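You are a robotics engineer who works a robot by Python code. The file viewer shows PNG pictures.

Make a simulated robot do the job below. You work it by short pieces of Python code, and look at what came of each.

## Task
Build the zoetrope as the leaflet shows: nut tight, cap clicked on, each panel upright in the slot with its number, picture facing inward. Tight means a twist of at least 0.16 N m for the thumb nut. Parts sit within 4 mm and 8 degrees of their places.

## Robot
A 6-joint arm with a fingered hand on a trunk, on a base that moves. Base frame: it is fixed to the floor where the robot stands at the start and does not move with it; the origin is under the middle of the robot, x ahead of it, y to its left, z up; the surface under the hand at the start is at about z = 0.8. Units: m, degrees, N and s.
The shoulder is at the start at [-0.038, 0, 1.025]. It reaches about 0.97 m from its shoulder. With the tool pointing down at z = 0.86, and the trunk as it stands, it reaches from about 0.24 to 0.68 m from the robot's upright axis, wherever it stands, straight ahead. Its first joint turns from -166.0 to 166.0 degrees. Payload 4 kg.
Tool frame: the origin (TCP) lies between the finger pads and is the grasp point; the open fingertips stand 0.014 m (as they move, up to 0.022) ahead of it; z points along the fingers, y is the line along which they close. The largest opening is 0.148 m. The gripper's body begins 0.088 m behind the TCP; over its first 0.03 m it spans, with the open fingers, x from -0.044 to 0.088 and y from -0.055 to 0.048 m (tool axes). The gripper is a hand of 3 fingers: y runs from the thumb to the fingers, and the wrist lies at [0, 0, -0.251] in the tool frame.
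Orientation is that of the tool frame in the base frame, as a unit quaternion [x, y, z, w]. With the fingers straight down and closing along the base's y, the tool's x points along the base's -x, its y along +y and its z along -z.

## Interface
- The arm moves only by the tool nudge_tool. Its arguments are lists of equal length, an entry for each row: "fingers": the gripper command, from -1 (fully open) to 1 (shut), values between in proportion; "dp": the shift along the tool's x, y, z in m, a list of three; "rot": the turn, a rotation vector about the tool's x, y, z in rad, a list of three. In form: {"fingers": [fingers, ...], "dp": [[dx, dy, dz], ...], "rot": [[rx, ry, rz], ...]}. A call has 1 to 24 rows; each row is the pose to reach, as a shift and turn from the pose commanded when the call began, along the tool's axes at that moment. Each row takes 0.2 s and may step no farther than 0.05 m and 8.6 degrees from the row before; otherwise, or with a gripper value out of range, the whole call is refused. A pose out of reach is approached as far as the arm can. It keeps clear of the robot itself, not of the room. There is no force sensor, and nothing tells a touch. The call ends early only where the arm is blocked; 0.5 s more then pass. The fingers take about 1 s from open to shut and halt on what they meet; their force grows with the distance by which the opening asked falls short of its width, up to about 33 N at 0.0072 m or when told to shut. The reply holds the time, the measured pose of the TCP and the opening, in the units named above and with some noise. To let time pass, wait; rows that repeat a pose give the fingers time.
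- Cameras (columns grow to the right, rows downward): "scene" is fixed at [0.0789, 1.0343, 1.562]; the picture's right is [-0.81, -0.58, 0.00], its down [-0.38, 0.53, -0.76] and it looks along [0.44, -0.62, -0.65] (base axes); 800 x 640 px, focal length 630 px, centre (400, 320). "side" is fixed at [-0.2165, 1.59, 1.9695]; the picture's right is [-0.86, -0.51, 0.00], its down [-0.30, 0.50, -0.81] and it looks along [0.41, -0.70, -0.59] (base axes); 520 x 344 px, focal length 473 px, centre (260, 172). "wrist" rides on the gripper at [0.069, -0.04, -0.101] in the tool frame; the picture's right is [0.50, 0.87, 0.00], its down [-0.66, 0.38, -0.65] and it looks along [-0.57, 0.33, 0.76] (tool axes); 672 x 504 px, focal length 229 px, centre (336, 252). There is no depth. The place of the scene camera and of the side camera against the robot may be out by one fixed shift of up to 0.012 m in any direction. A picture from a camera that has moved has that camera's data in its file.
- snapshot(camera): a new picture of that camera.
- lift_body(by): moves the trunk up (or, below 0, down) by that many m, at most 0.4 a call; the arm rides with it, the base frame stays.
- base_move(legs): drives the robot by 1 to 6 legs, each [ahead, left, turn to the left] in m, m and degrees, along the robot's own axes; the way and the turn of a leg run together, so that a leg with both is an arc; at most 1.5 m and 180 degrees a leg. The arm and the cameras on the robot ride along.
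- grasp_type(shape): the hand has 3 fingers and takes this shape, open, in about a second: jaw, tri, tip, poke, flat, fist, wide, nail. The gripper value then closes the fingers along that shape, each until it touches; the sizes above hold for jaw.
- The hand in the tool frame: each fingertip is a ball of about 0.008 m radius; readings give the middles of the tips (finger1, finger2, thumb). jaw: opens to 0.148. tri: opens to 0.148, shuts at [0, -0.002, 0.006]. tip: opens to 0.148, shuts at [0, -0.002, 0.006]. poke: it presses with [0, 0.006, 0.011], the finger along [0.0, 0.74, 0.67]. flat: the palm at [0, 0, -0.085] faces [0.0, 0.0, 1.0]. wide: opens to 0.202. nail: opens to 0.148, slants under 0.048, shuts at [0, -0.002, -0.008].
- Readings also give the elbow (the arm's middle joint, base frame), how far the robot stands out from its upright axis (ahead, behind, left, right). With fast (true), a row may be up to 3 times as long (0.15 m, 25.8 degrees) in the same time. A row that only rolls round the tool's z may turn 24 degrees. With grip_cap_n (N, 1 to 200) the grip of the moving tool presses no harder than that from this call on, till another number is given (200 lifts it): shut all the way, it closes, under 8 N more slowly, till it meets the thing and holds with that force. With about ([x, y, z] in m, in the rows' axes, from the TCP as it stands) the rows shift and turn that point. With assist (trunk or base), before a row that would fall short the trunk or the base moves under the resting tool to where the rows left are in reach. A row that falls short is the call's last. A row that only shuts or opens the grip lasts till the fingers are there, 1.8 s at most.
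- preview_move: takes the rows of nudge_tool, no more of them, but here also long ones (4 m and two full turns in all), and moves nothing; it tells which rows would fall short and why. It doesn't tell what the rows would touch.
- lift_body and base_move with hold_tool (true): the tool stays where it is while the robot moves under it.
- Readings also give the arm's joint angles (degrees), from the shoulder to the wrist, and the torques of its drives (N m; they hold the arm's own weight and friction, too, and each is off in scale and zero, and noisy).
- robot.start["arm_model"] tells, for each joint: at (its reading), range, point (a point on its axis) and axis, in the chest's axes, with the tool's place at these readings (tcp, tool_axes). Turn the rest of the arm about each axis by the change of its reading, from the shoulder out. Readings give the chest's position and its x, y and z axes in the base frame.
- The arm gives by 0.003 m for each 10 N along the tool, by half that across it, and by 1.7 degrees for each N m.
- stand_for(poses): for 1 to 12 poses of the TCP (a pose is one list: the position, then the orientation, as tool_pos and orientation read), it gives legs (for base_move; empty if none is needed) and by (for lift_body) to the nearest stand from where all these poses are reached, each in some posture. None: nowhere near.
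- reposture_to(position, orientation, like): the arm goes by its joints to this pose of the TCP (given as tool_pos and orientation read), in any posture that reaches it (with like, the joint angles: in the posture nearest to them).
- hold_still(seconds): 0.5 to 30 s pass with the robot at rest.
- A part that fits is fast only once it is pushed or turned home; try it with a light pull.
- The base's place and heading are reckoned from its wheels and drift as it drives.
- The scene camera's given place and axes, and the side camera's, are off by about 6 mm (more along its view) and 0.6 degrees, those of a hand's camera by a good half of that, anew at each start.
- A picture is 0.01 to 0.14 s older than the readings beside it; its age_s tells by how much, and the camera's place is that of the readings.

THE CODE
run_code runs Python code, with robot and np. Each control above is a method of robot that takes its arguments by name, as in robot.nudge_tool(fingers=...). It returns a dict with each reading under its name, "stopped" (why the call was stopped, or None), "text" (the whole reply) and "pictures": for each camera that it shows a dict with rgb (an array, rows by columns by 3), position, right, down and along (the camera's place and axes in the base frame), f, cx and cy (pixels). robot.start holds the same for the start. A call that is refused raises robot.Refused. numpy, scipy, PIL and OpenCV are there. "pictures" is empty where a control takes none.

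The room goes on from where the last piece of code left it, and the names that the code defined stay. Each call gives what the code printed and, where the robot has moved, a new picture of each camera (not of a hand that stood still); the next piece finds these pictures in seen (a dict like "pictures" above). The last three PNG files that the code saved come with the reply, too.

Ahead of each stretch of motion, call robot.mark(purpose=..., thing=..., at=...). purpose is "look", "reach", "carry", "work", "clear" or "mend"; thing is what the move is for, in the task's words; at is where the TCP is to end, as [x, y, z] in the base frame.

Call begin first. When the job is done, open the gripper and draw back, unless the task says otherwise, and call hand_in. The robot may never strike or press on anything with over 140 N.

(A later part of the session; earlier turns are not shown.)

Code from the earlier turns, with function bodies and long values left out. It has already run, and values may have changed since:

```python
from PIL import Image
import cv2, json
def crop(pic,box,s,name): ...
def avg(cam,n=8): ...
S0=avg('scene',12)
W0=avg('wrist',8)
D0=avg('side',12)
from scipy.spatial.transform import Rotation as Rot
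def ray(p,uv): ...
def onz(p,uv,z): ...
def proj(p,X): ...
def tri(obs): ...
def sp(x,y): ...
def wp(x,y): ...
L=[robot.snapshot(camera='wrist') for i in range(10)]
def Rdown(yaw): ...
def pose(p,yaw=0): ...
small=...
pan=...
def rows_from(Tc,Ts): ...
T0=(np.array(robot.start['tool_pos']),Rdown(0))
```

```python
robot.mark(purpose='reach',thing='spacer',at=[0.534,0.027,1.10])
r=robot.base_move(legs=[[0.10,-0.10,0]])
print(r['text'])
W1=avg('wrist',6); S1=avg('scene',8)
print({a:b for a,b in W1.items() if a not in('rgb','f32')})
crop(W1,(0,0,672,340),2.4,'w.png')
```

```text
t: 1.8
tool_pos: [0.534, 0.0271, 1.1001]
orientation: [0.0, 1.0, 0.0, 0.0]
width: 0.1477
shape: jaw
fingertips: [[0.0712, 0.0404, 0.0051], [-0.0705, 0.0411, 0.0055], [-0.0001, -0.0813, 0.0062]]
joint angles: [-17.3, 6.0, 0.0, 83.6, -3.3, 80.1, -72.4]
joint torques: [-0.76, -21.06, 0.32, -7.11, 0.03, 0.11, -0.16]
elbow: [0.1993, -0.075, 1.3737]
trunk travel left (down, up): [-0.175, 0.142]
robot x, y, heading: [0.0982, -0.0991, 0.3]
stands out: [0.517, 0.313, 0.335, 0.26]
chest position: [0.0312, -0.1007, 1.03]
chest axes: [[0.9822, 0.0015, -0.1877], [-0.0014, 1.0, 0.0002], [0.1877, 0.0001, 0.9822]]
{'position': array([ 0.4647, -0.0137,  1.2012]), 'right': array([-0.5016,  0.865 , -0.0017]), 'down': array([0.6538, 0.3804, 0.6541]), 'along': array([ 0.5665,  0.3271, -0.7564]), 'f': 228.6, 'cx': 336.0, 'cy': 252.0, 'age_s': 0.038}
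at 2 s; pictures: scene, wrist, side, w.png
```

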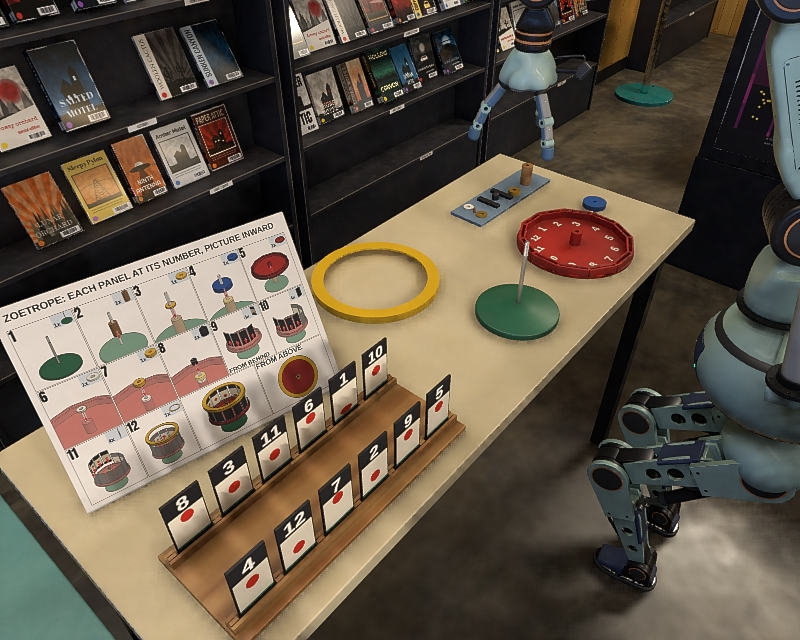

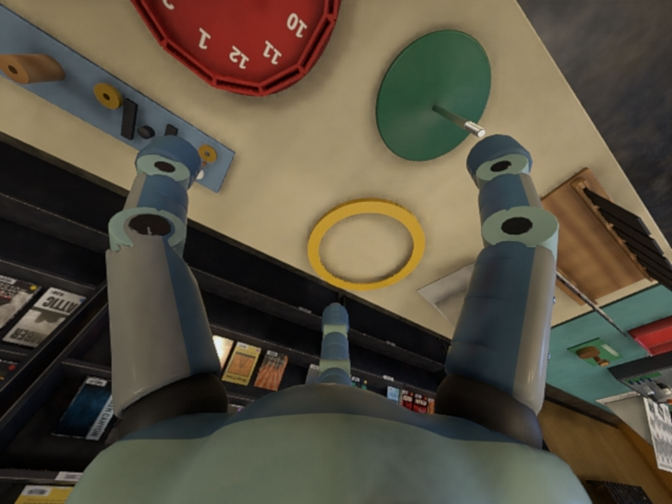

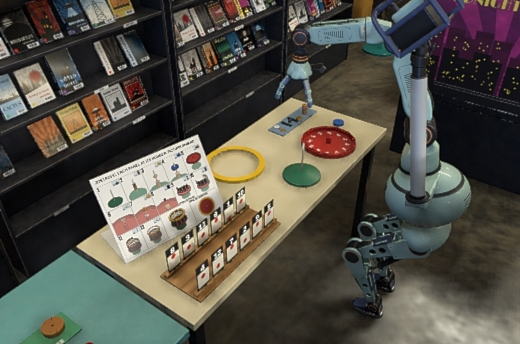

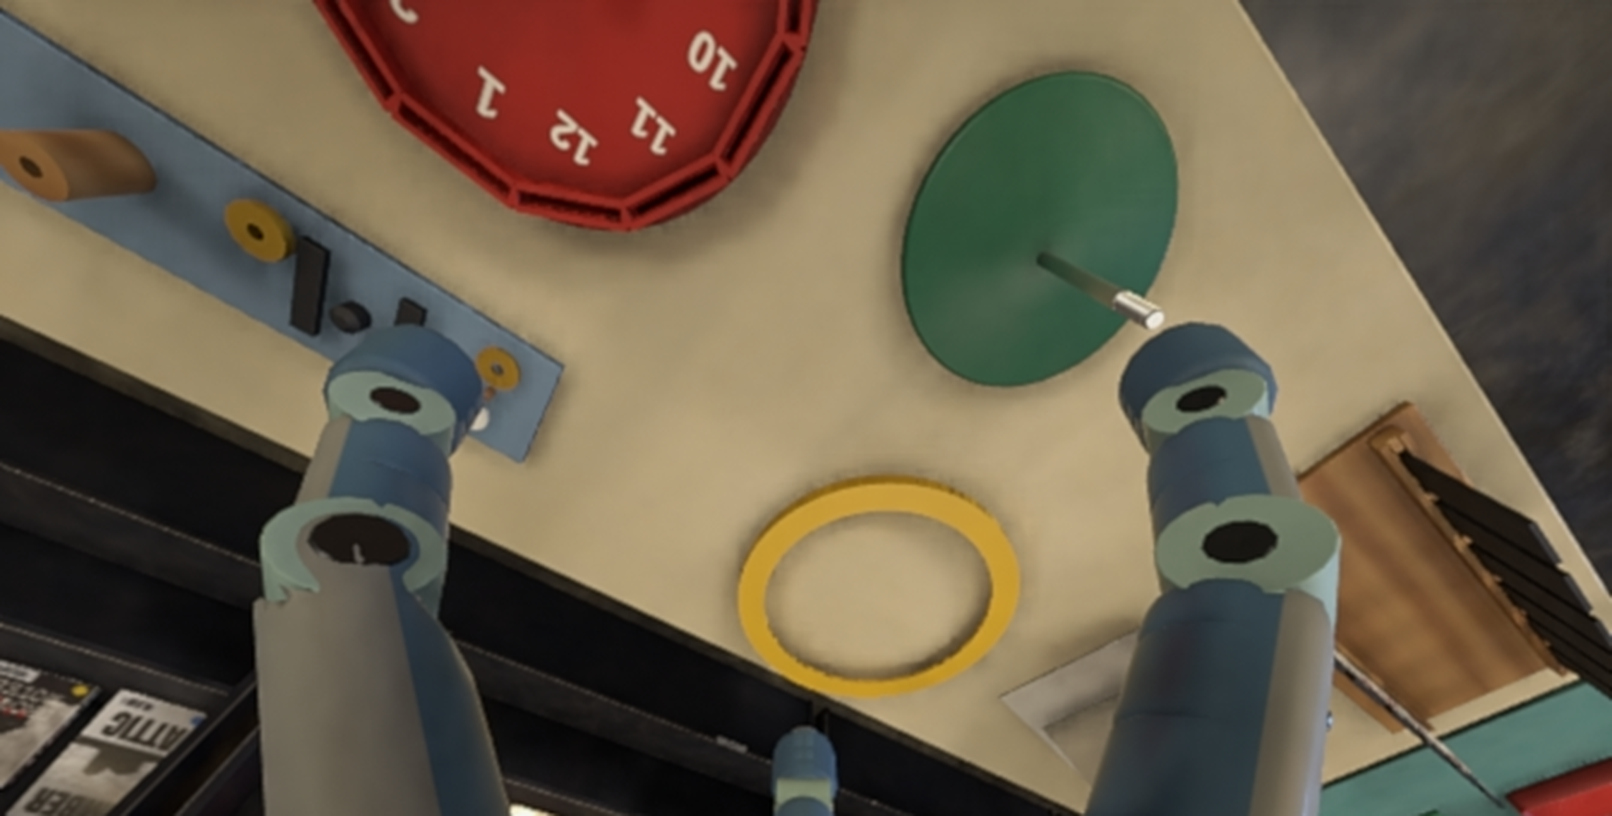

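```python
def w1(x,y): return (x/2.4,y/2.4)
pts={'tip':[(W0,wp(1189,598)),(W1,w1(1154,319))],'foot':[(W0,wp(1187,468)),(W1,w1(1043,259))],
'nut':[(W0,wp(116,439)),(W1,w1(255,231))],'cap':[(W0,wp(260,548)),(W1,w1(346,317))],
'c1':[(W0,wp(622,420)),(W1,w1(626,216))],'c2':[(W0,wp(458,393)),(W1,w1(516,196))],'c3':[(W0,wp(732,361)),(W1,w1(724,171))],'c4':[(W0,wp(792,205)),(W1,w1(794,41))],'c5':[(W0,wp(275,282)),(W1,w1(394,102))]}
for k,v in pts.items(): print(k,tri(v))
from scipy.ndimage import map_coordinates, gaussian_filter
def edgeline(p,a,b,n=25,w=5):
    g=p['f32'].mean(2); a=np.array(a,float);b=np.array(b,float); t=(b-a)/np.linalg.norm(b-a); nn=np.array([-t[1],t[0]]); out=[]
    s=np.arange(-w,w+.01,.1)
    for q in np.linspace(a,b,n):
        c=q+s[:,None]*nn; v=map_coordinates(g,[c[:,1]-.5,c[:,0]-.5],order=3); d=np.abs(np.gradient(v)); out.append(s[d.argmax()])
    return np.array(out)
print(edgeline(W1,w1(5,320),w1(290,450),12)); print(edgeline(W1,w1(5,320),w1(1080,812),30))
print(edgeline(W0,(364,2),(480,130),12)); print(edgeline(W0,(364,2),(640,305),30))
```

```text
tip (array([0.4445, 0.1366, 0.9578]), [array([-0.1, -0.3]), array([-0. ,  0.4])])
foot (array([0.4434, 0.1373, 0.815 ]), [array([0.2, 1. ]), array([-0., -1.])])
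nut (array([ 0.669 , -0.2758,  0.8088]), [array([0.2, 0.2]), array([-0.1, -0.1])])
cap (array([ 0.6942, -0.2271,  0.8098]), [array([0.2, 0.2]), array([-0.1, -0.1])])
c1 (array([ 0.5529, -0.0878,  0.8013]), [array([-0.2, -0.2]), array([0.2, 0.3])])
c2 (array([ 0.5726, -0.1441,  0.811 ]), [array([0.3, 0.4]), array([-0.2, -0.4])])
c3 (array([ 0.5025, -0.0457,  0.8117]), [array([0.2, 0.4]), array([-0.1, -0.4])])
c4 (array([ 0.4393, -0.0362,  0.8116]), [array([-0.2, -0.3]), array([0.1, 0.4])])
c5 (array([ 0.5643, -0.2069,  0.8107]), [array([-0.4, -0.4]), array([0.4, 0.6])])
[ 3.8 -1.1 -0.9 -1.  -1.1 -1.  -0.8 -0.8 -0.7 -0.7 -0.6 -0.6]
[ 3.8 -1.1 -1.  -1.  -0.9 -0.9 -0.9 -0.8 -0.7  4.6  4.5  2.3 -0.7 -0.3 -0.2 -0.3 -0.3 -0.1 -0.1 -0.  -0.  -0.2 -0.   0.1  0.2  0.1  0.3  0.4  0.4
  0.6]
[-2.3  0.9  0.7  0.6  0.4  0.2  0.2  0.2 -0.1 -0.4 -0.7 -0.9]
[-2.3  1.   0.8  0.7  0.7  0.5  0.4  0.3  0.4  0.2 -0.1 -0.3 -0.4  1.2 -3.4  3.2  4.5 -5.  -1.5 -1.6 -1.6 -1.8 -2.  -2.2 -2.3 -2.4 -2.5  0.4 -2.7
 -2.8]
at 2 s; pictures: none, as the robot has not moved
```

```python
print(tri([(S0,sp(488,128)),(W1,w1(29,167))]), onz(W1,w1(29,167),0.86), onz(W1,w1(128,168),0.803))
from scipy.spatial.transform import Slerp
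from scipy.interpolate import CubicSpline
class St: pass
st=St(); st.p=np.array([0.534,0.0268,1.1002]); st.yaw=0.0; st.tilt=Rot.identity(); st.f=-1.0; st.log=[]; st.last=r
def fw(w): return float(np.clip(1-2*w/0.148,-1,1))
def curR(): return st.tilt*Rdown(st.yaw)
def plan(wps,vmax=0.04,wmax=8.0,blend=0.03,acc=0.014,nmin=1):
    """wps: list of (pos,yaw); returns eased rows along a corner-rounded path"""
    Q=[np.r_[st.p,st.yaw]]+[np.r_[np.array(p,float),y] for p,y in wps]
    k=vmax/wmax
    Q=[q*[1,1,1,k] for q in Q]
    def nrm(d): return np.maximum(np.linalg.norm(d[...,:3],axis=-1),np.abs(d[...,3]))
    path=[Q[0]]
    for i in range(1,len(Q)-1):
        a,b,c=Q[i-1],Q[i],Q[i+1]
        bl=blend[i-1] if isinstance(blend,(list,tuple)) else blend
        la=np.linalg.norm((b-a)[:3])+1e-9;lc=np.linalg.norm((c-b)[:3])+1e-9
        s=b+(a-b)*min(bl/la,.5); e=b+(c-b)*min(bl/lc,.5)
        for t in np.linspace(0,1,15): path.append((1-t)**2*s+2*t*(1-t)*b+t*t*e)
    path.append(Q[-1]); path=np.array(path)
    s=np.r_[0,np.cumsum(nrm(np.diff(path,axis=0)))]; Ltot=s[-1]
    if Ltot<1e-7: return np.array([Q[-1]/[1,1,1,k]]*nmin)
    n=nmin
    while True:
        v=np.array([min(vmax,acc*(i+1),acc*0.8*(n-i)) for i in range(n)])
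        if v.sum()>=Ltot: break
        n+=1
    ss=np.cumsum(v)/v.sum()*Ltot
    rows=np.stack([np.interp(ss,s,path[:,j]) for j in range(4)],1)
    return rows/[1,1,1,k]
def send(rows,fs,tilts=None,show=True,**kw):
    out=None
    for i in range(0,len(rows),24):
        rr=rows[i:i+24]; ff=fs[i:i+24]
        tt=[st.tilt]*len(rr) if tilts is None else tilts[i:i+24]
        dp,rot=rows_from((st.p,curR()),[(q[:3],t*Rdown(q[3])) for q,t in zip(rr,tt)])
        out=robot.nudge_tool(fingers=[float(x) for x in ff],dp=dp,rot=rot,**kw)
        st.p=np.array(rr[-1][:3]); st.yaw=float(rr[-1][3]); st.f=float(ff[-1]); st.tilt=tt[-1]; st.last=out
        e=np.array(out['tool_pos'])-st.p; er=np.degrees((Rot.from_quat(out['orientation'])*curR().inv()).as_rotvec())
        st.log.append((st.p.copy(),st.yaw,e,er,out['joint angles'],out['joint torques']))
        if show: print('t',out['t'],'cmd',st.p,'yaw %.1f'%st.yaw,'err mm',np.round(e*1000,1),'deg',np.round(er,2),'w',out['width'],'stop',out['stopped'])
        if out['stopped']:
            print(out['text']); break
    return out
def go(wps,f=None,fspan=(0,1),vmax=0.04,wmax=8.0,blend=0.03,acc=0.014,nmin=1,tilt=None,**kw):
    rows=plan(wps,vmax,wmax,blend,acc,nmin); n=len(rows)
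    f=st.f if f is None else f
    t=np.clip(((np.arange(n)+1)/n-fspan[0])/(fspan[1]-fspan[0]),0,1)
    tl=None
    if tilt is not None:
        sl=Slerp([0,1],Rot.concatenate([st.tilt,tilt])); tl=[sl((i+1)/n) for i in range(n)]
    return send(rows,st.f+(f-st.f)*t,tilts=tl,**kw)
def grip(f,**kw): return send(np.array([np.r_[st.p,st.yaw]]),[f],**kw)
V={'W0':W0,'W1':W1}
def look(name,n=6):
    V[name]=avg('wrist',n); V[name]['cmd']=(st.p.copy(),st.yaw,st.tilt); V[name]['rd']={k:v for k,v in st.last.items() if k!='pictures'}; return V[name]
robot.mark(purpose='reach',thing='spacer',at=[0.662,-0.333,0.93])
r=go([((0.662,-0.333,0.93),-60)],f=fw(0.06))
print(r['text']); print(r['pictures'].keys())
W2=look('W2'); crop(W2,(0,0,672,400),2.4,'w.png')
```

```text
(array([ 0.6982, -0.3959,  0.7946]), [array([-2.1, -1.2]), array([-0.8, -5.5])]) [ 0.6667 -0.3352  0.86  ] [ 0.6728 -0.3402  0.803 ]
t 4.9 cmd [ 0.662 -0.333  0.93 ] yaw -60.0 err mm [-2.8 -0.9 -0.4] deg [ 0.31  0.08 -0.  ] w 0.0538 stop None
t: 4.9
tool_pos: [0.6592, -0.3339, 0.9296]
orientation: [0.5, 0.866, 0.002, -0.002]
width: 0.0538
shape: jaw
fingertips: [[0.025, 0.0141, 0.0038], [-0.0255, 0.0138, 0.0044], [0.0, -0.033, 0.0055]]
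joint angles: [22.8, 37.8, 0.0, 59.6, 4.6, 72.8, -53.8]
joint torques: [2.0, -34.76, 0.33, -7.08, -0.09, -0.03, -0.08]
elbow: [0.3461, -0.1989, 1.247]
joints allow a turn about the tool's z of: [220.0, -110.0]
trunk travel left (down, up): [-0.175, 0.142]
robot x, y, heading: [0.0984, -0.0993, 0.3]
stands out: [0.627, 0.313, 0.335, 0.287]
chest position: [0.0312, -0.1008, 1.03]
chest axes: [[0.9823, 0.0014, -0.1874], [-0.0015, 1.0, 0.0], [0.1874, 0.0003, 0.9823]]
dict_keys([])
at 5 s; pictures: scene, wrist, side, w.png
```

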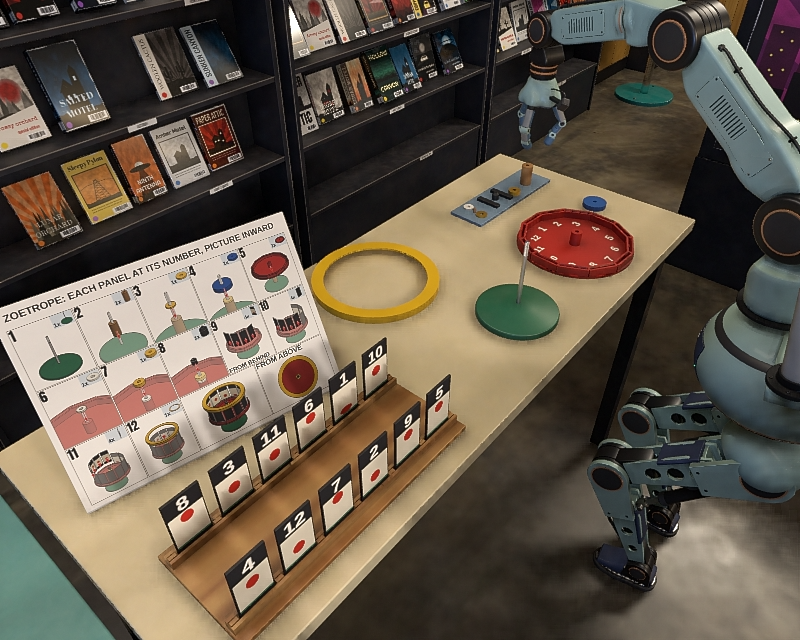

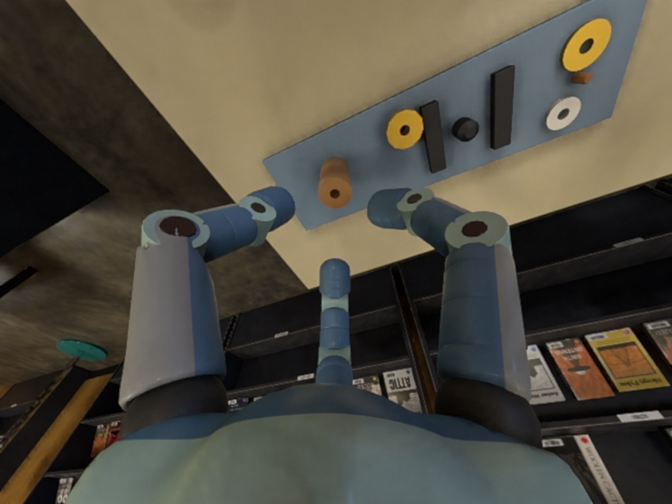

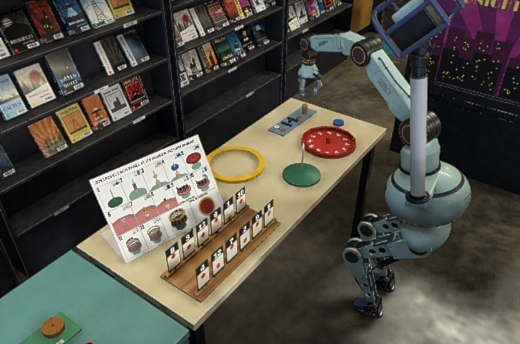

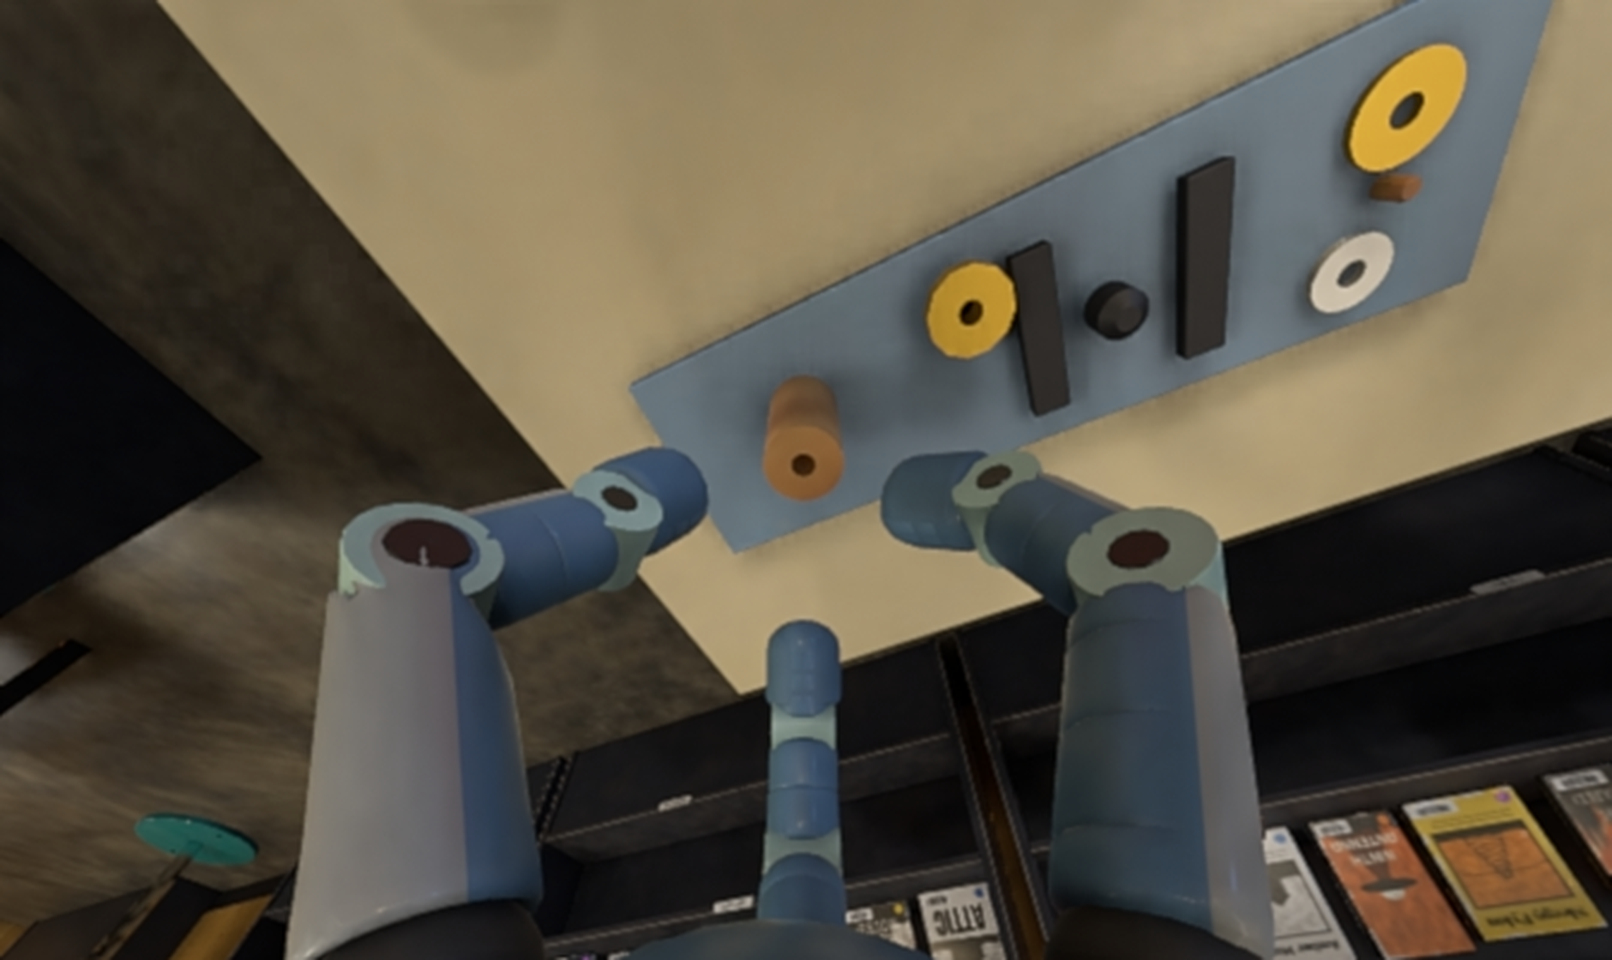

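```python
print({a:b for a,b in W2.items() if a in('position','right','down','along')})
pts={'spacer':[(W1,w1(29,167)),(W2,w1(803,464))],'nut':[(W1,w1(255,231)),(W2,w1(970,312))],'cap':[(W1,w1(346,317)),(W2,w1(1123,313))],'brass':[(W1,w1(497,370)),(W2,w1(1407,110))],'trayc':[(W1,w1(523,461)),(W2,w1(1467,280))]}
for k,v in pts.items(): print(k,tri(v))
print(onz(W2,w1(1352,273),0.806))
def tile(items,name,cols=None):
    ims=[]
    for pic,box,s in items:
        im=Image.fromarray(pic['rgb'] if isinstance(pic,dict) else pic).crop(box); ims.append(im.resize((int(im.width*s),int(im.height*s)),Image.LANCZOS))
    cols=cols or len(ims); w=max(i.width for i in ims);h=max(i.height for i in ims); rows=-(-len(ims)//cols)
    o=Image.new('RGB',(w*cols,h*rows))
    for k,i in enumerate(ims): o.paste(i,((k%cols)*w,(k//cols)*h))
    o.save(name)
tile([(W2,(300,80,520,220),7)],'a.png')
tile([(W2,(520,0,660,140),7)],'b.png')
```

```text
{'position': array([ 0.5915, -0.2945,  1.0317]), 'right': array([0.4984, 0.867 , 0.0035]), 'down': array([ 0.6567, -0.3801,  0.6514]), 'along': array([ 0.566 , -0.3223, -0.7588])}
spacer (array([ 0.6671, -0.3377,  0.8572]), [array([-0.2, -1.2]), array([0.9, 1.1])])
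nut (array([ 0.6619, -0.2677,  0.8207]), [array([-0. , -0.7]), array([0.6, 0.9])])
cap (array([ 0.6884, -0.2215,  0.8199]), [array([ 0.1, -0. ]), array([0. , 0.1])])
brass (array([ 0.6776, -0.1353,  0.812 ]), [array([ 0.2, -0.6]), array([0.6, 1.4])])
trayc (array([ 0.7446, -0.1074,  0.8059]), [array([-0.1,  0.4]), array([-0.3, -0.8])])
[ 0.722  -0.1433  0.806 ]
at 5 s; pictures: a.png, b.png
```

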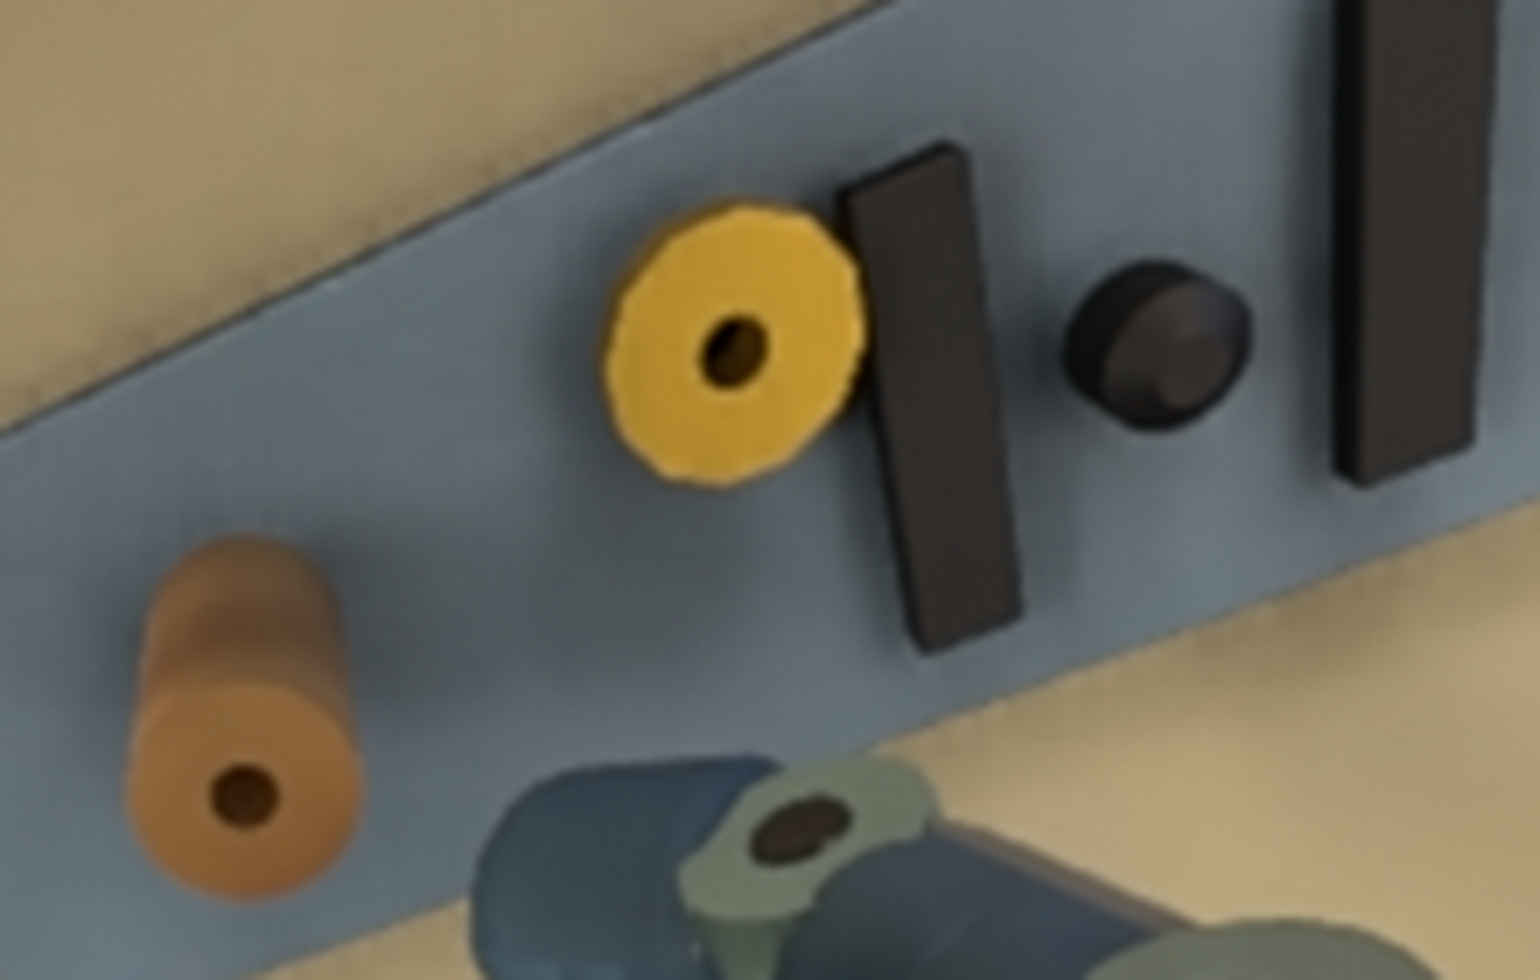

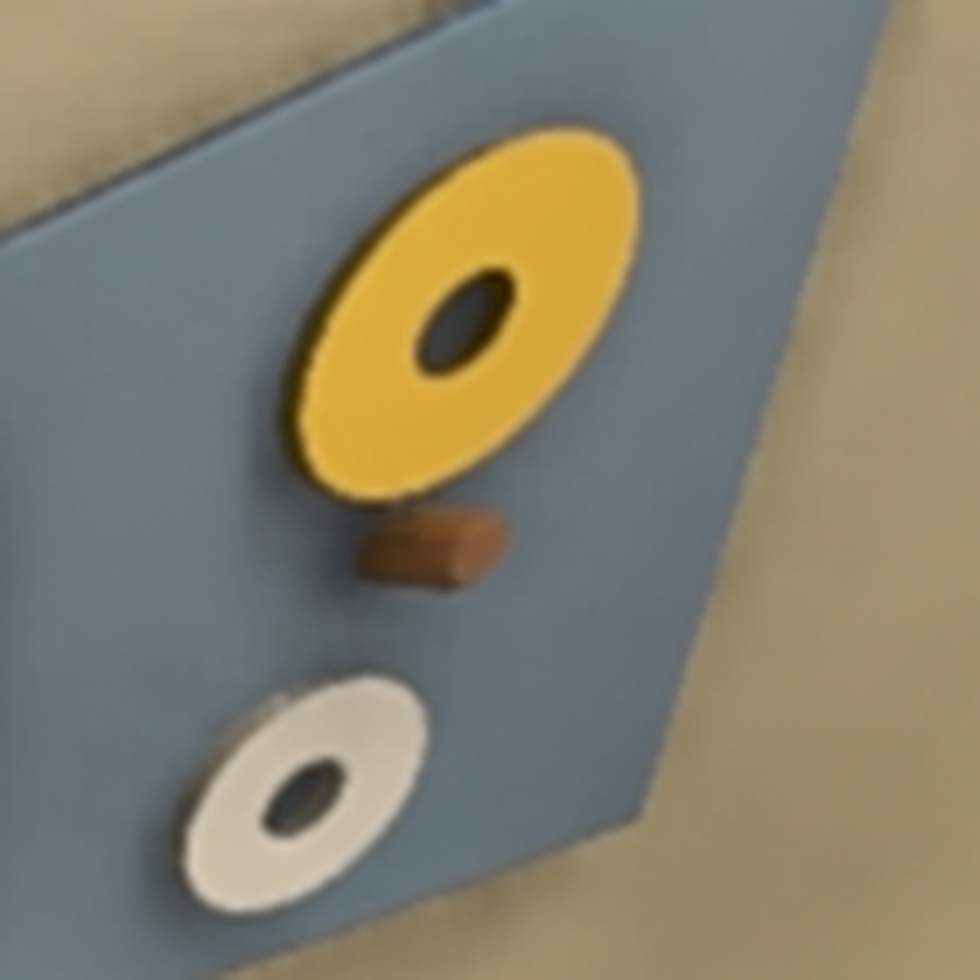

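```python
open('/workdir/ba.py','w').write('''
import numpy as np, cv2
from PIL import Image, ImageDraw
from scipy.ndimage import map_coordinates
from scipy.optimize import least_squares
from scipy.spatial.transform import Rotation as Rot
from scipy.sparse import lil_matrix
def proj(p,X):
    v=np.asarray(X,float)-p['position']; z=v@p['along']
    return np.stack([p['cx']+p['f']*(v@p['right'])/z,p['cy']+p['f']*(v@p['down'])/z],-1)
def edges(img,uv,nn,w=3.0,pol=None,ming=3.0):
    s=np.arange(-w-1,w+1.01,0.125)
    t=np.stack([-nn[:,1],nn[:,0]],1); prof=0
    for o in (-0.5,0,0.5):
        c=uv[:,None,:]+s[None,:,None]*nn[:,None,:]+o*t[:,None,:]
        prof=prof+np.stack([map_coordinates(img[...,k],[c[...,1]-.5,c[...,0]-.5],order=3,prefilter=False,mode='nearest') for k in range(3)],-1)/3
    d=(prof[:,8:]-prof[:,:-8]); sm=(s[8:]+s[:-8])/2
    g=np.linalg.norm(d,axis=-1) if pol is None else d@(np.array(pol,float)/np.linalg.norm(pol))
    i=g.argmax(1); ok=(i>3)&(i<g.shape[1]-4); ar=np.arange(len(i)); i=np.clip(i,2,g.shape[1]-3)
    a,b,c=g[ar,i-2],g[ar,i],g[ar,i+2]; off=0.25*0.5*(a-c)/np.minimum(a-2*b+c,-1e-6)
    H,W=img.shape[:2]
    ok&=(b>ming)&(uv[:,0]>w+2)&(uv[:,1]>w+2)&(uv[:,0]<W-w-2)&(uv[:,1]<H-w-2)
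    return uv+(sm[i]+np.clip(off,-.25,.25))[:,None]*nn,ok,b
def spl(v):
    if 'spl' not in v:
        from scipy.ndimage import spline_filter
        v['spl']=np.stack([spline_filter(v['f32'][...,k].astype(float),3) for k in range(3)],-1).astype(np.float32)
    return v['spl']
def circ(x,y,z,r,a): return np.stack([x+r*np.cos(a),y+r*np.sin(a),z+0*a],-1)
class BA:
    def __init__(s):
        s.P={}; s.pri={}; s.views={}; s.obs={}
    def add(s,n,v,sig=None,mean=None):
        s.P[n]=np.atleast_1d(np.array(v,float))
        if sig is not None: s.pri[n]=(s.P[n].copy() if mean is None else np.array(mean,float),np.ones_like(s.P[n])*sig)
        elif n in s.pri: del s.pri[n]
    def view(s,n,v,mount,group=None,noise=(0.0004,0.0015)):
        s.views[n]=(v,mount,group)
        if noise: s.add('n_'+n,np.zeros(6),np.r_[[noise[0]]*3,[noise[1]]*3])
    def cam(s,n,P=None):
        P=P or s.P; v,m,g=s.views[n]
        R=np.stack([v['right'],v['down'],v['along']],1); U,_,Vt=np.linalg.svd(R); R=U@Vt; p=np.array(v['position'],float)
        if 'n_'+n in P:
            d=P['n_'+n]; c=p+R@np.array([0,-0.0135,0.129]); dR=Rot.from_rotvec(d[3:]).as_matrix(); p=c+d[:3]+dR@(p-c); R=dR@R
        d=P[m]; p=p+R@d[:3]; R=R@Rot.from_rotvec(d[3:6]).as_matrix()
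        if g:
            d=P[g]; dR=Rot.from_rotvec([0,0,d[2]]).as_matrix(); c=np.array([0.45,0.14,0]); p=c+dR@(p-c)+[d[0],d[1],0]; R=dR@R
        return dict(position=p,right=R[:,0],down=R[:,1],along=R[:,2],f=v['f'],cx=v['cx'],cy=v['cy'],rgb=v['rgb'])
    def point(s,vn,name,uv,sig=0.5,fn=None,deps=None):
        if fn is None: fn=(lambda P:P[name][None,:3]); deps=[name]
        s.obs[(vn,name)]=dict(fn=fn,deps=deps,q=np.array([uv],float),nn=None,sig=sig)
    def curve(s,vn,key,fn,deps,t,w=3.0,pol=None,sig=0.5,ming=3.0,keep=None):
        """fn(P,t)->Nx3"""
        s.obs[(vn,key)]=dict(cf=fn,deps=deps,t0=np.array(t),w=w,pol=pol,sig=sig,ming=ming,keep=keep); s.extract((vn,key))
    def extract(s,k,w=None):
        o=s.obs[k]
        if 'cf' not in o: return
        c=s.cam(k[0]); t=o['t0']; uv=proj(c,o['cf'](s.P,t)); d=proj(c,o['cf'](s.P,t+1e-4))-uv
        nn=np.stack([d[:,1],-d[:,0]],1); nn/=np.linalg.norm(nn,axis=1)[:,None]+1e-12
        q,ok,g=edges(spl(s.views[k[0]][0]),uv,nn,w or o['w'],o['pol'],o['ming'])
        if o['keep'] is not None: ok&=o['keep'](uv)
        m=s.views[k[0]][0].get('mask')
        if m is not None:
            ii=np.clip(uv.astype(int),0,[m.shape[1]-1,m.shape[0]-1]); ok&=~m[ii[:,1],ii[:,0]]
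        o['q']=q[ok]; o['nn']=nn[ok]; tt=t[ok]; o['fn']=(lambda P,f=o['cf'],tt=tt:f(P,tt))
    def res1(s,k,P,c=None):
        o=s.obs[k]
        if len(o['q'])==0: return np.zeros(0)
        e=proj(c or s.cam(k[0],P),o['fn'](P))-o['q']
        return e.ravel() if o['nn'] is None else (e*o['nn']).sum(1)
    def deps(s,k):
        v,m,g=s.views[k[0]]; return set(s.obs[k]['deps'])|{m,g,'n_'+k[0]}
    def solve(s,free=None,keys=None,it=6):
        keys=list(s.obs) if keys is None else keys
        used=set().union(*[s.deps(k) for k in keys])
        free=[n for n in (s.P if free is None else free) if n in used]
        keys=[k for k in keys if s.deps(k)&set(free)]
        off={};N=0
        for n in free: off[n]=N; N+=len(s.P[n])
        for _ in range(it):
            H=np.eye(N)*1e2; g=np.zeros(N); cc={}
            def getcam(vn,n,j,P):
                v,m,gp=s.views[vn]; kk=(vn,n,j) if n in (m,gp,'n_'+vn) else (vn,None,0)
                if kk not in cc: cc[kk]=s.cam(vn,P if kk[1] else s.P)
                return cc[kk]
            for k in keys:
                r=s.res1(k,s.P,getcam(k[0],None,0,None))
                if len(r)==0: continue
                sig=s.obs[k]['sig']; rs=sig*0.6 if s.obs[k]['nn'] is not None else sig*2
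                wt=1/(1+(r/rs)**2)/sig**2
                idx=[];J=[]
                for n in s.deps(k):
                    if n not in off: continue
                    for j in range(len(s.P[n])):
                        P=dict(s.P); P[n]=s.P[n].copy(); P[n][j]+=1e-6
                        J.append((s.res1(k,P,getcam(k[0],n,j,P))-r)/1e-6); idx.append(off[n]+j)
                J=np.array(J); H[np.ix_(idx,idx)]+=(J*wt)@J.T; g[idx]+=(J*wt)@r
            for n in free:
                if n in s.pri:
                    m,sg=s.pri[n]; i=np.arange(len(m))+off[n]; H[i,i]+=1/sg**2; g[i]+=(s.P[n]-m)/sg**2
            dx=-np.linalg.solve(H,g)
            for n in free: s.P[n]=s.P[n]+dx[off[n]:off[n]+len(s.P[n])]
        sd=np.sqrt(np.diag(np.linalg.inv(H))); s.sd={n:sd[off[n]:off[n]+len(s.P[n])] for n in free}
    def run(s,free=None,keys=None,ws=(None,1.5,1.5),it=4):
        for w in ws:
            for k in (keys or list(s.obs)): s.extract(k,w)
            s.solve(free,keys,it)
    def report(s,names=None,keys=None):
        for n in (names or s.sd): print(n,np.round(s.P[n]*1000,2),'+-',np.round(s.sd[n]*1000,2) if n in s.sd else '')
        out=[]
        for k in (s.obs if keys is None else keys):
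            r=s.res1(k,s.P); out.append('%s/%s:%d|%.2f'%(k[0],k[1],len(r),np.median(np.abs(r)) if len(r) else 0))
        print('  '.join(out))
    def draw(s,vn,box,sc,extra=()):
        c=s.cam(vn); im=Image.fromarray(c['rgb']).crop(box); im=im.resize((int(im.width*sc),int(im.height*sc)),Image.LANCZOS); d=ImageDraw.Draw(im)
        def dot(u,col,r=1.2):
            x,y=(u-box[:2])*sc; d.ellipse([x-r,y-r,x+r,y+r],fill=col)
        for k,o in s.obs.items():
            if k[0]==vn and len(o['q']):
                for u in o['q']: dot(u,(0,255,0))
                for u in proj(c,o['fn'](s.P)): dot(u,(255,0,255))
        for X in extra:
            for u in proj(c,np.atleast_2d(X)): dot(u,(0,255,255))
        return np.array(im)
''')
import sys; sys.path.insert(0,'/workdir')
import importlib, ba; importlib.reload(ba)
from ba import BA,circ
B=BA()
B.add('mw',np.zeros(6),np.r_[0.003,0.003,0.004,[0.006]*3]); B.add('ms',np.zeros(6),np.r_[[0.012]*3,[0.011]*3]); B.add('g0',np.zeros(3),[0.003,0.003,0.006])
B.view('W0',W0,'mw','g0'); B.view('W1',W1,'mw'); B.view('W2',W2,'mw'); B.view('S',S1,'ms',noise=None)
def a7(x,y): return (300+x/7,80+y/7)
def b7(x,y): return (520+x/7,y/7)
def s9(x,y): return (440+x/9,150+y/9)
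PT={'tip':{'W0':wp(1189,598),'W1':w1(1154,319),'S':sp(487,510)},'foot':{'W0':wp(1187,468),'W1':w1(1043,259),'S':sp(442,812)},
'nutp':{'W0':wp(116,439),'W1':w1(255,231),'W2':a7(734,352),'S':s9(670,357)},
'spp':{'W1':w1(29,167),'W2':a7(245,797),'S':s9(789,138)},
'brp':{'W1':w1(497,370),'W2':b7(467,322),'S':s9(373,574)},
'whp':{'W2':b7(305,797),'S':s9(258,508)},
'tc1':{'W1':w1(523,461),'W2':b7(641,820),'S':s9(98,559)},
'tc2':{'W1':w1(563,369),'S':s9(366,680)},
'tc3':{'W2':w1(631,386),'S':s9(991,268)},
'tab':{'W2':w1(738,693),'S':(502.5,154.5)},
'hubp':{'W0':wp(373,8),'S':sp(735,458)},
'c1':{'W0':wp(622,420),'W1':w1(626,216)},'c2':{'W0':wp(458,393),'W1':w1(516,196)},'c3':{'W0':wp(732,361),'W1':w1(724,171)},'c4':{'W0':wp(792,205),'W1':w1(794,41)},'c5':{'W0':wp(275,282),'W1':w1(394,102)}}
for n,o in PT.items():
    B.add(n,tri([(B.cam(v),uv) for v,uv in o.items()])[0])
    for v,uv in o.items(): B.point(v,n,uv,0.6)
B.solve(it=15); B.report()
```

```text
mw [ 1.78 -0.03 -0.04  1.15 -3.99 -0.83] +- [1.83 2.59 3.31 4.6  3.82 3.66]
ms [ 0.78 -2.28  2.39 16.87  2.5  -3.76] +- [6.93 7.64 8.86 4.86 4.79 6.54]
g0 [ 1.79 -1.84  0.6 ] +- [1.24 1.24 2.76]
n_W0 [ 0.03 -0.03  0.07 -0.42 -0.53  0.02] +- [0.4  0.4  0.39 1.41 1.44 1.46]
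n_W1 [-0.06  0.03 -0.03  0.33  0.29 -0.04] +- [0.39 0.4  0.38 1.43 1.44 1.4 ]
n_W2 [ 0.03  0.   -0.04  0.05  0.25 -0.14] +- [0.4  0.4  0.4  1.48 1.49 1.46]
tip [444.32 134.43 961.88] +- [2.31 2.69 4.06]
foot [443.69 133.73 826.04] +- [2.45 2.69 4.61]
nutp [ 660.86 -266.99  823.13] +- [2.98 1.78 4.62]
spp [ 665.61 -336.07  860.04] +- [3.31 2.28 5.01]
brp [ 677.11 -135.34  812.4 ] +- [3.   2.02 4.31]
whp [ 718.89 -146.93  812.1 ] +- [3.34 2.24 4.43]
tc1 [ 745.02 -107.69  806.79] +- [3.49 2.33 4.32]
tc2 [657.75 -97.97 805.72] +- [3.16 2.35 4.84]
tc3 [ 622.89 -390.58  810.91] +- [2.77 2.87 5.73]
tab [ 800.76 -463.13  805.8 ] +- [5.72 4.76 6.11]
hubp [ 453.22 -154.28  836.13] +- [2.23 3.08 5.69]
c1 [549.84 -86.11 811.12] +- [2.7  2.3  6.18]
c2 [ 568.38 -140.23  822.75] +- [2.82 2.64 6.14]
c3 [500.76 -44.83 821.43] +- [2.3  2.08 5.85]
c4 [438.94 -35.43 820.71] +- [1.97 1.97 5.61]
c5 [ 560.87 -202.59  820.45] +- [2.71 3.14 6.22]
W0/tip:2|0.21  W1/tip:2|0.14  S/tip:2|0.07  W0/foot:2|0.95  W1/foot:2|0.41  S/foot:2|0.13  W0/nutp:2|0.24  W1/nutp:2|0.04  W2/nutp:2|0.07  S/nutp:2|0.32  W1/spp:2|0.18  W2/spp:2|0.15  S/spp:2|0.13  W1/brp:2|0.28  W2/brp:2|0.16  S/brp:2|0.18  W2/whp:2|0.09  S/whp:2|0.27  W1/tc1:2|0.72  W2/tc1:2|0.24  S/tc1:2|0.05  W1/tc2:2|0.01  S/tc2:2|0.01  W2/tc3:2|0.01  S/tc3:2|0.03  W2/tab:2|0.24  S/tab:2|0.53  W0/hubp:2|0.13  S/hubp:2|0.38  W0/c1:2|0.19  W1/c1:2|0.17  W0/c2:2|0.35  W1/c2:2|0.32  W0/c3:2|0.36  W1/c3:2|0.33  W0/c4:2|0.18  W1/c4:2|0.16  W0/c5:2|0.35  W1/c5:2|0.31
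at 5 s; pictures: none, as the robot has not moved
```

```python
def fmask(v,polys):
    m=np.zeros(v['rgb'].shape[:2],np.uint8)
    for p in polys: cv2.fillPoly(m,[np.int32(p)],1)
    v['mask']=cv2.dilate(m,np.ones((7,7),np.uint8))>0
openP=[[(135,155),(165,133),(200,150),(203,175),(188,215),(228,400),(110,420),(105,225),(130,190)],[(465,155),(495,132),(532,150),(535,200),(560,220),(545,420),(438,400),(480,215)],[(320,302),(350,302),(352,400),(318,400)]]
fmask(W0,openP); fmask(W1,openP)
def az_to(vn,c):
    d=B.cam(vn)['position']-np.array(c[:3]); return np.arctan2(d[1],d[0])
def addcirc(vn,key,get,deps,side='full',n=40,span=80,**kw):
    c=get(B.P); a0=az_to(vn,c); sp_=np.radians(span)
    t={'full':np.linspace(0,2*np.pi,n,endpoint=False),'far':a0+np.pi+np.linspace(-sp_,sp_,n),'near':a0+np.linspace(-sp_,sp_,n)}[side]
    B.curve(vn,key,lambda P,t,get=get:circ(*get(P),t),deps,t,**kw)
B.add('zt',[0.80],0.004); B.add('ztray',[0.805])
B.add('base',[0.444,0.135,0.816,0.08]); B.add('ring',[0.715,0.235,0.815,0.125,0.10])
B.add('spacer',[0.6656,-0.336,0.858,0.0135,0.004]); B.add('nut',[0.661,-0.267,0.821,0.015,0.0035]); B.add('brass',[0.677,-0.1353,0.811,0.016,0.0045]); B.add('white',[0.719,-0.147,0.811,0.0135,0.004])
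c=onz(B.cam('S'),s9(1392,464),0.815); B.add('blue',[c[0],c[1],0.815,0.027])
def G(n,k=3): return lambda P:(P[n][0],P[n][1],P[n][2],P[n][k])
def GB(n,z='zt',k=3): return lambda P:(P[n][0],P[n][1],P[z][0],P[n][k])
for n,p in (('spacer','spp'),('nut','nutp'),('brass','brp'),('white','whp')): B.P[n][:3]=B.P[p]
ex=[circ(*G(n)(B.P),np.linspace(0,6.28,40)) for n in ('base','ring','spacer','nut','brass','white','blue')]+[circ(*G('ring',4)(B.P),np.linspace(0,6.28,40))]
Image.fromarray(B.draw('S',(300,140,660,350),4.4,ex)).save('a.png')
Image.fromarray(B.draw('W1',(0,0,520,300),3,ex)).save('b.png')
Image.fromarray(B.draw('W2',(250,0,660,240),3.8,ex)).save('c.png')
```

```text
at 5 s; pictures: a.png, b.png, c.png
```

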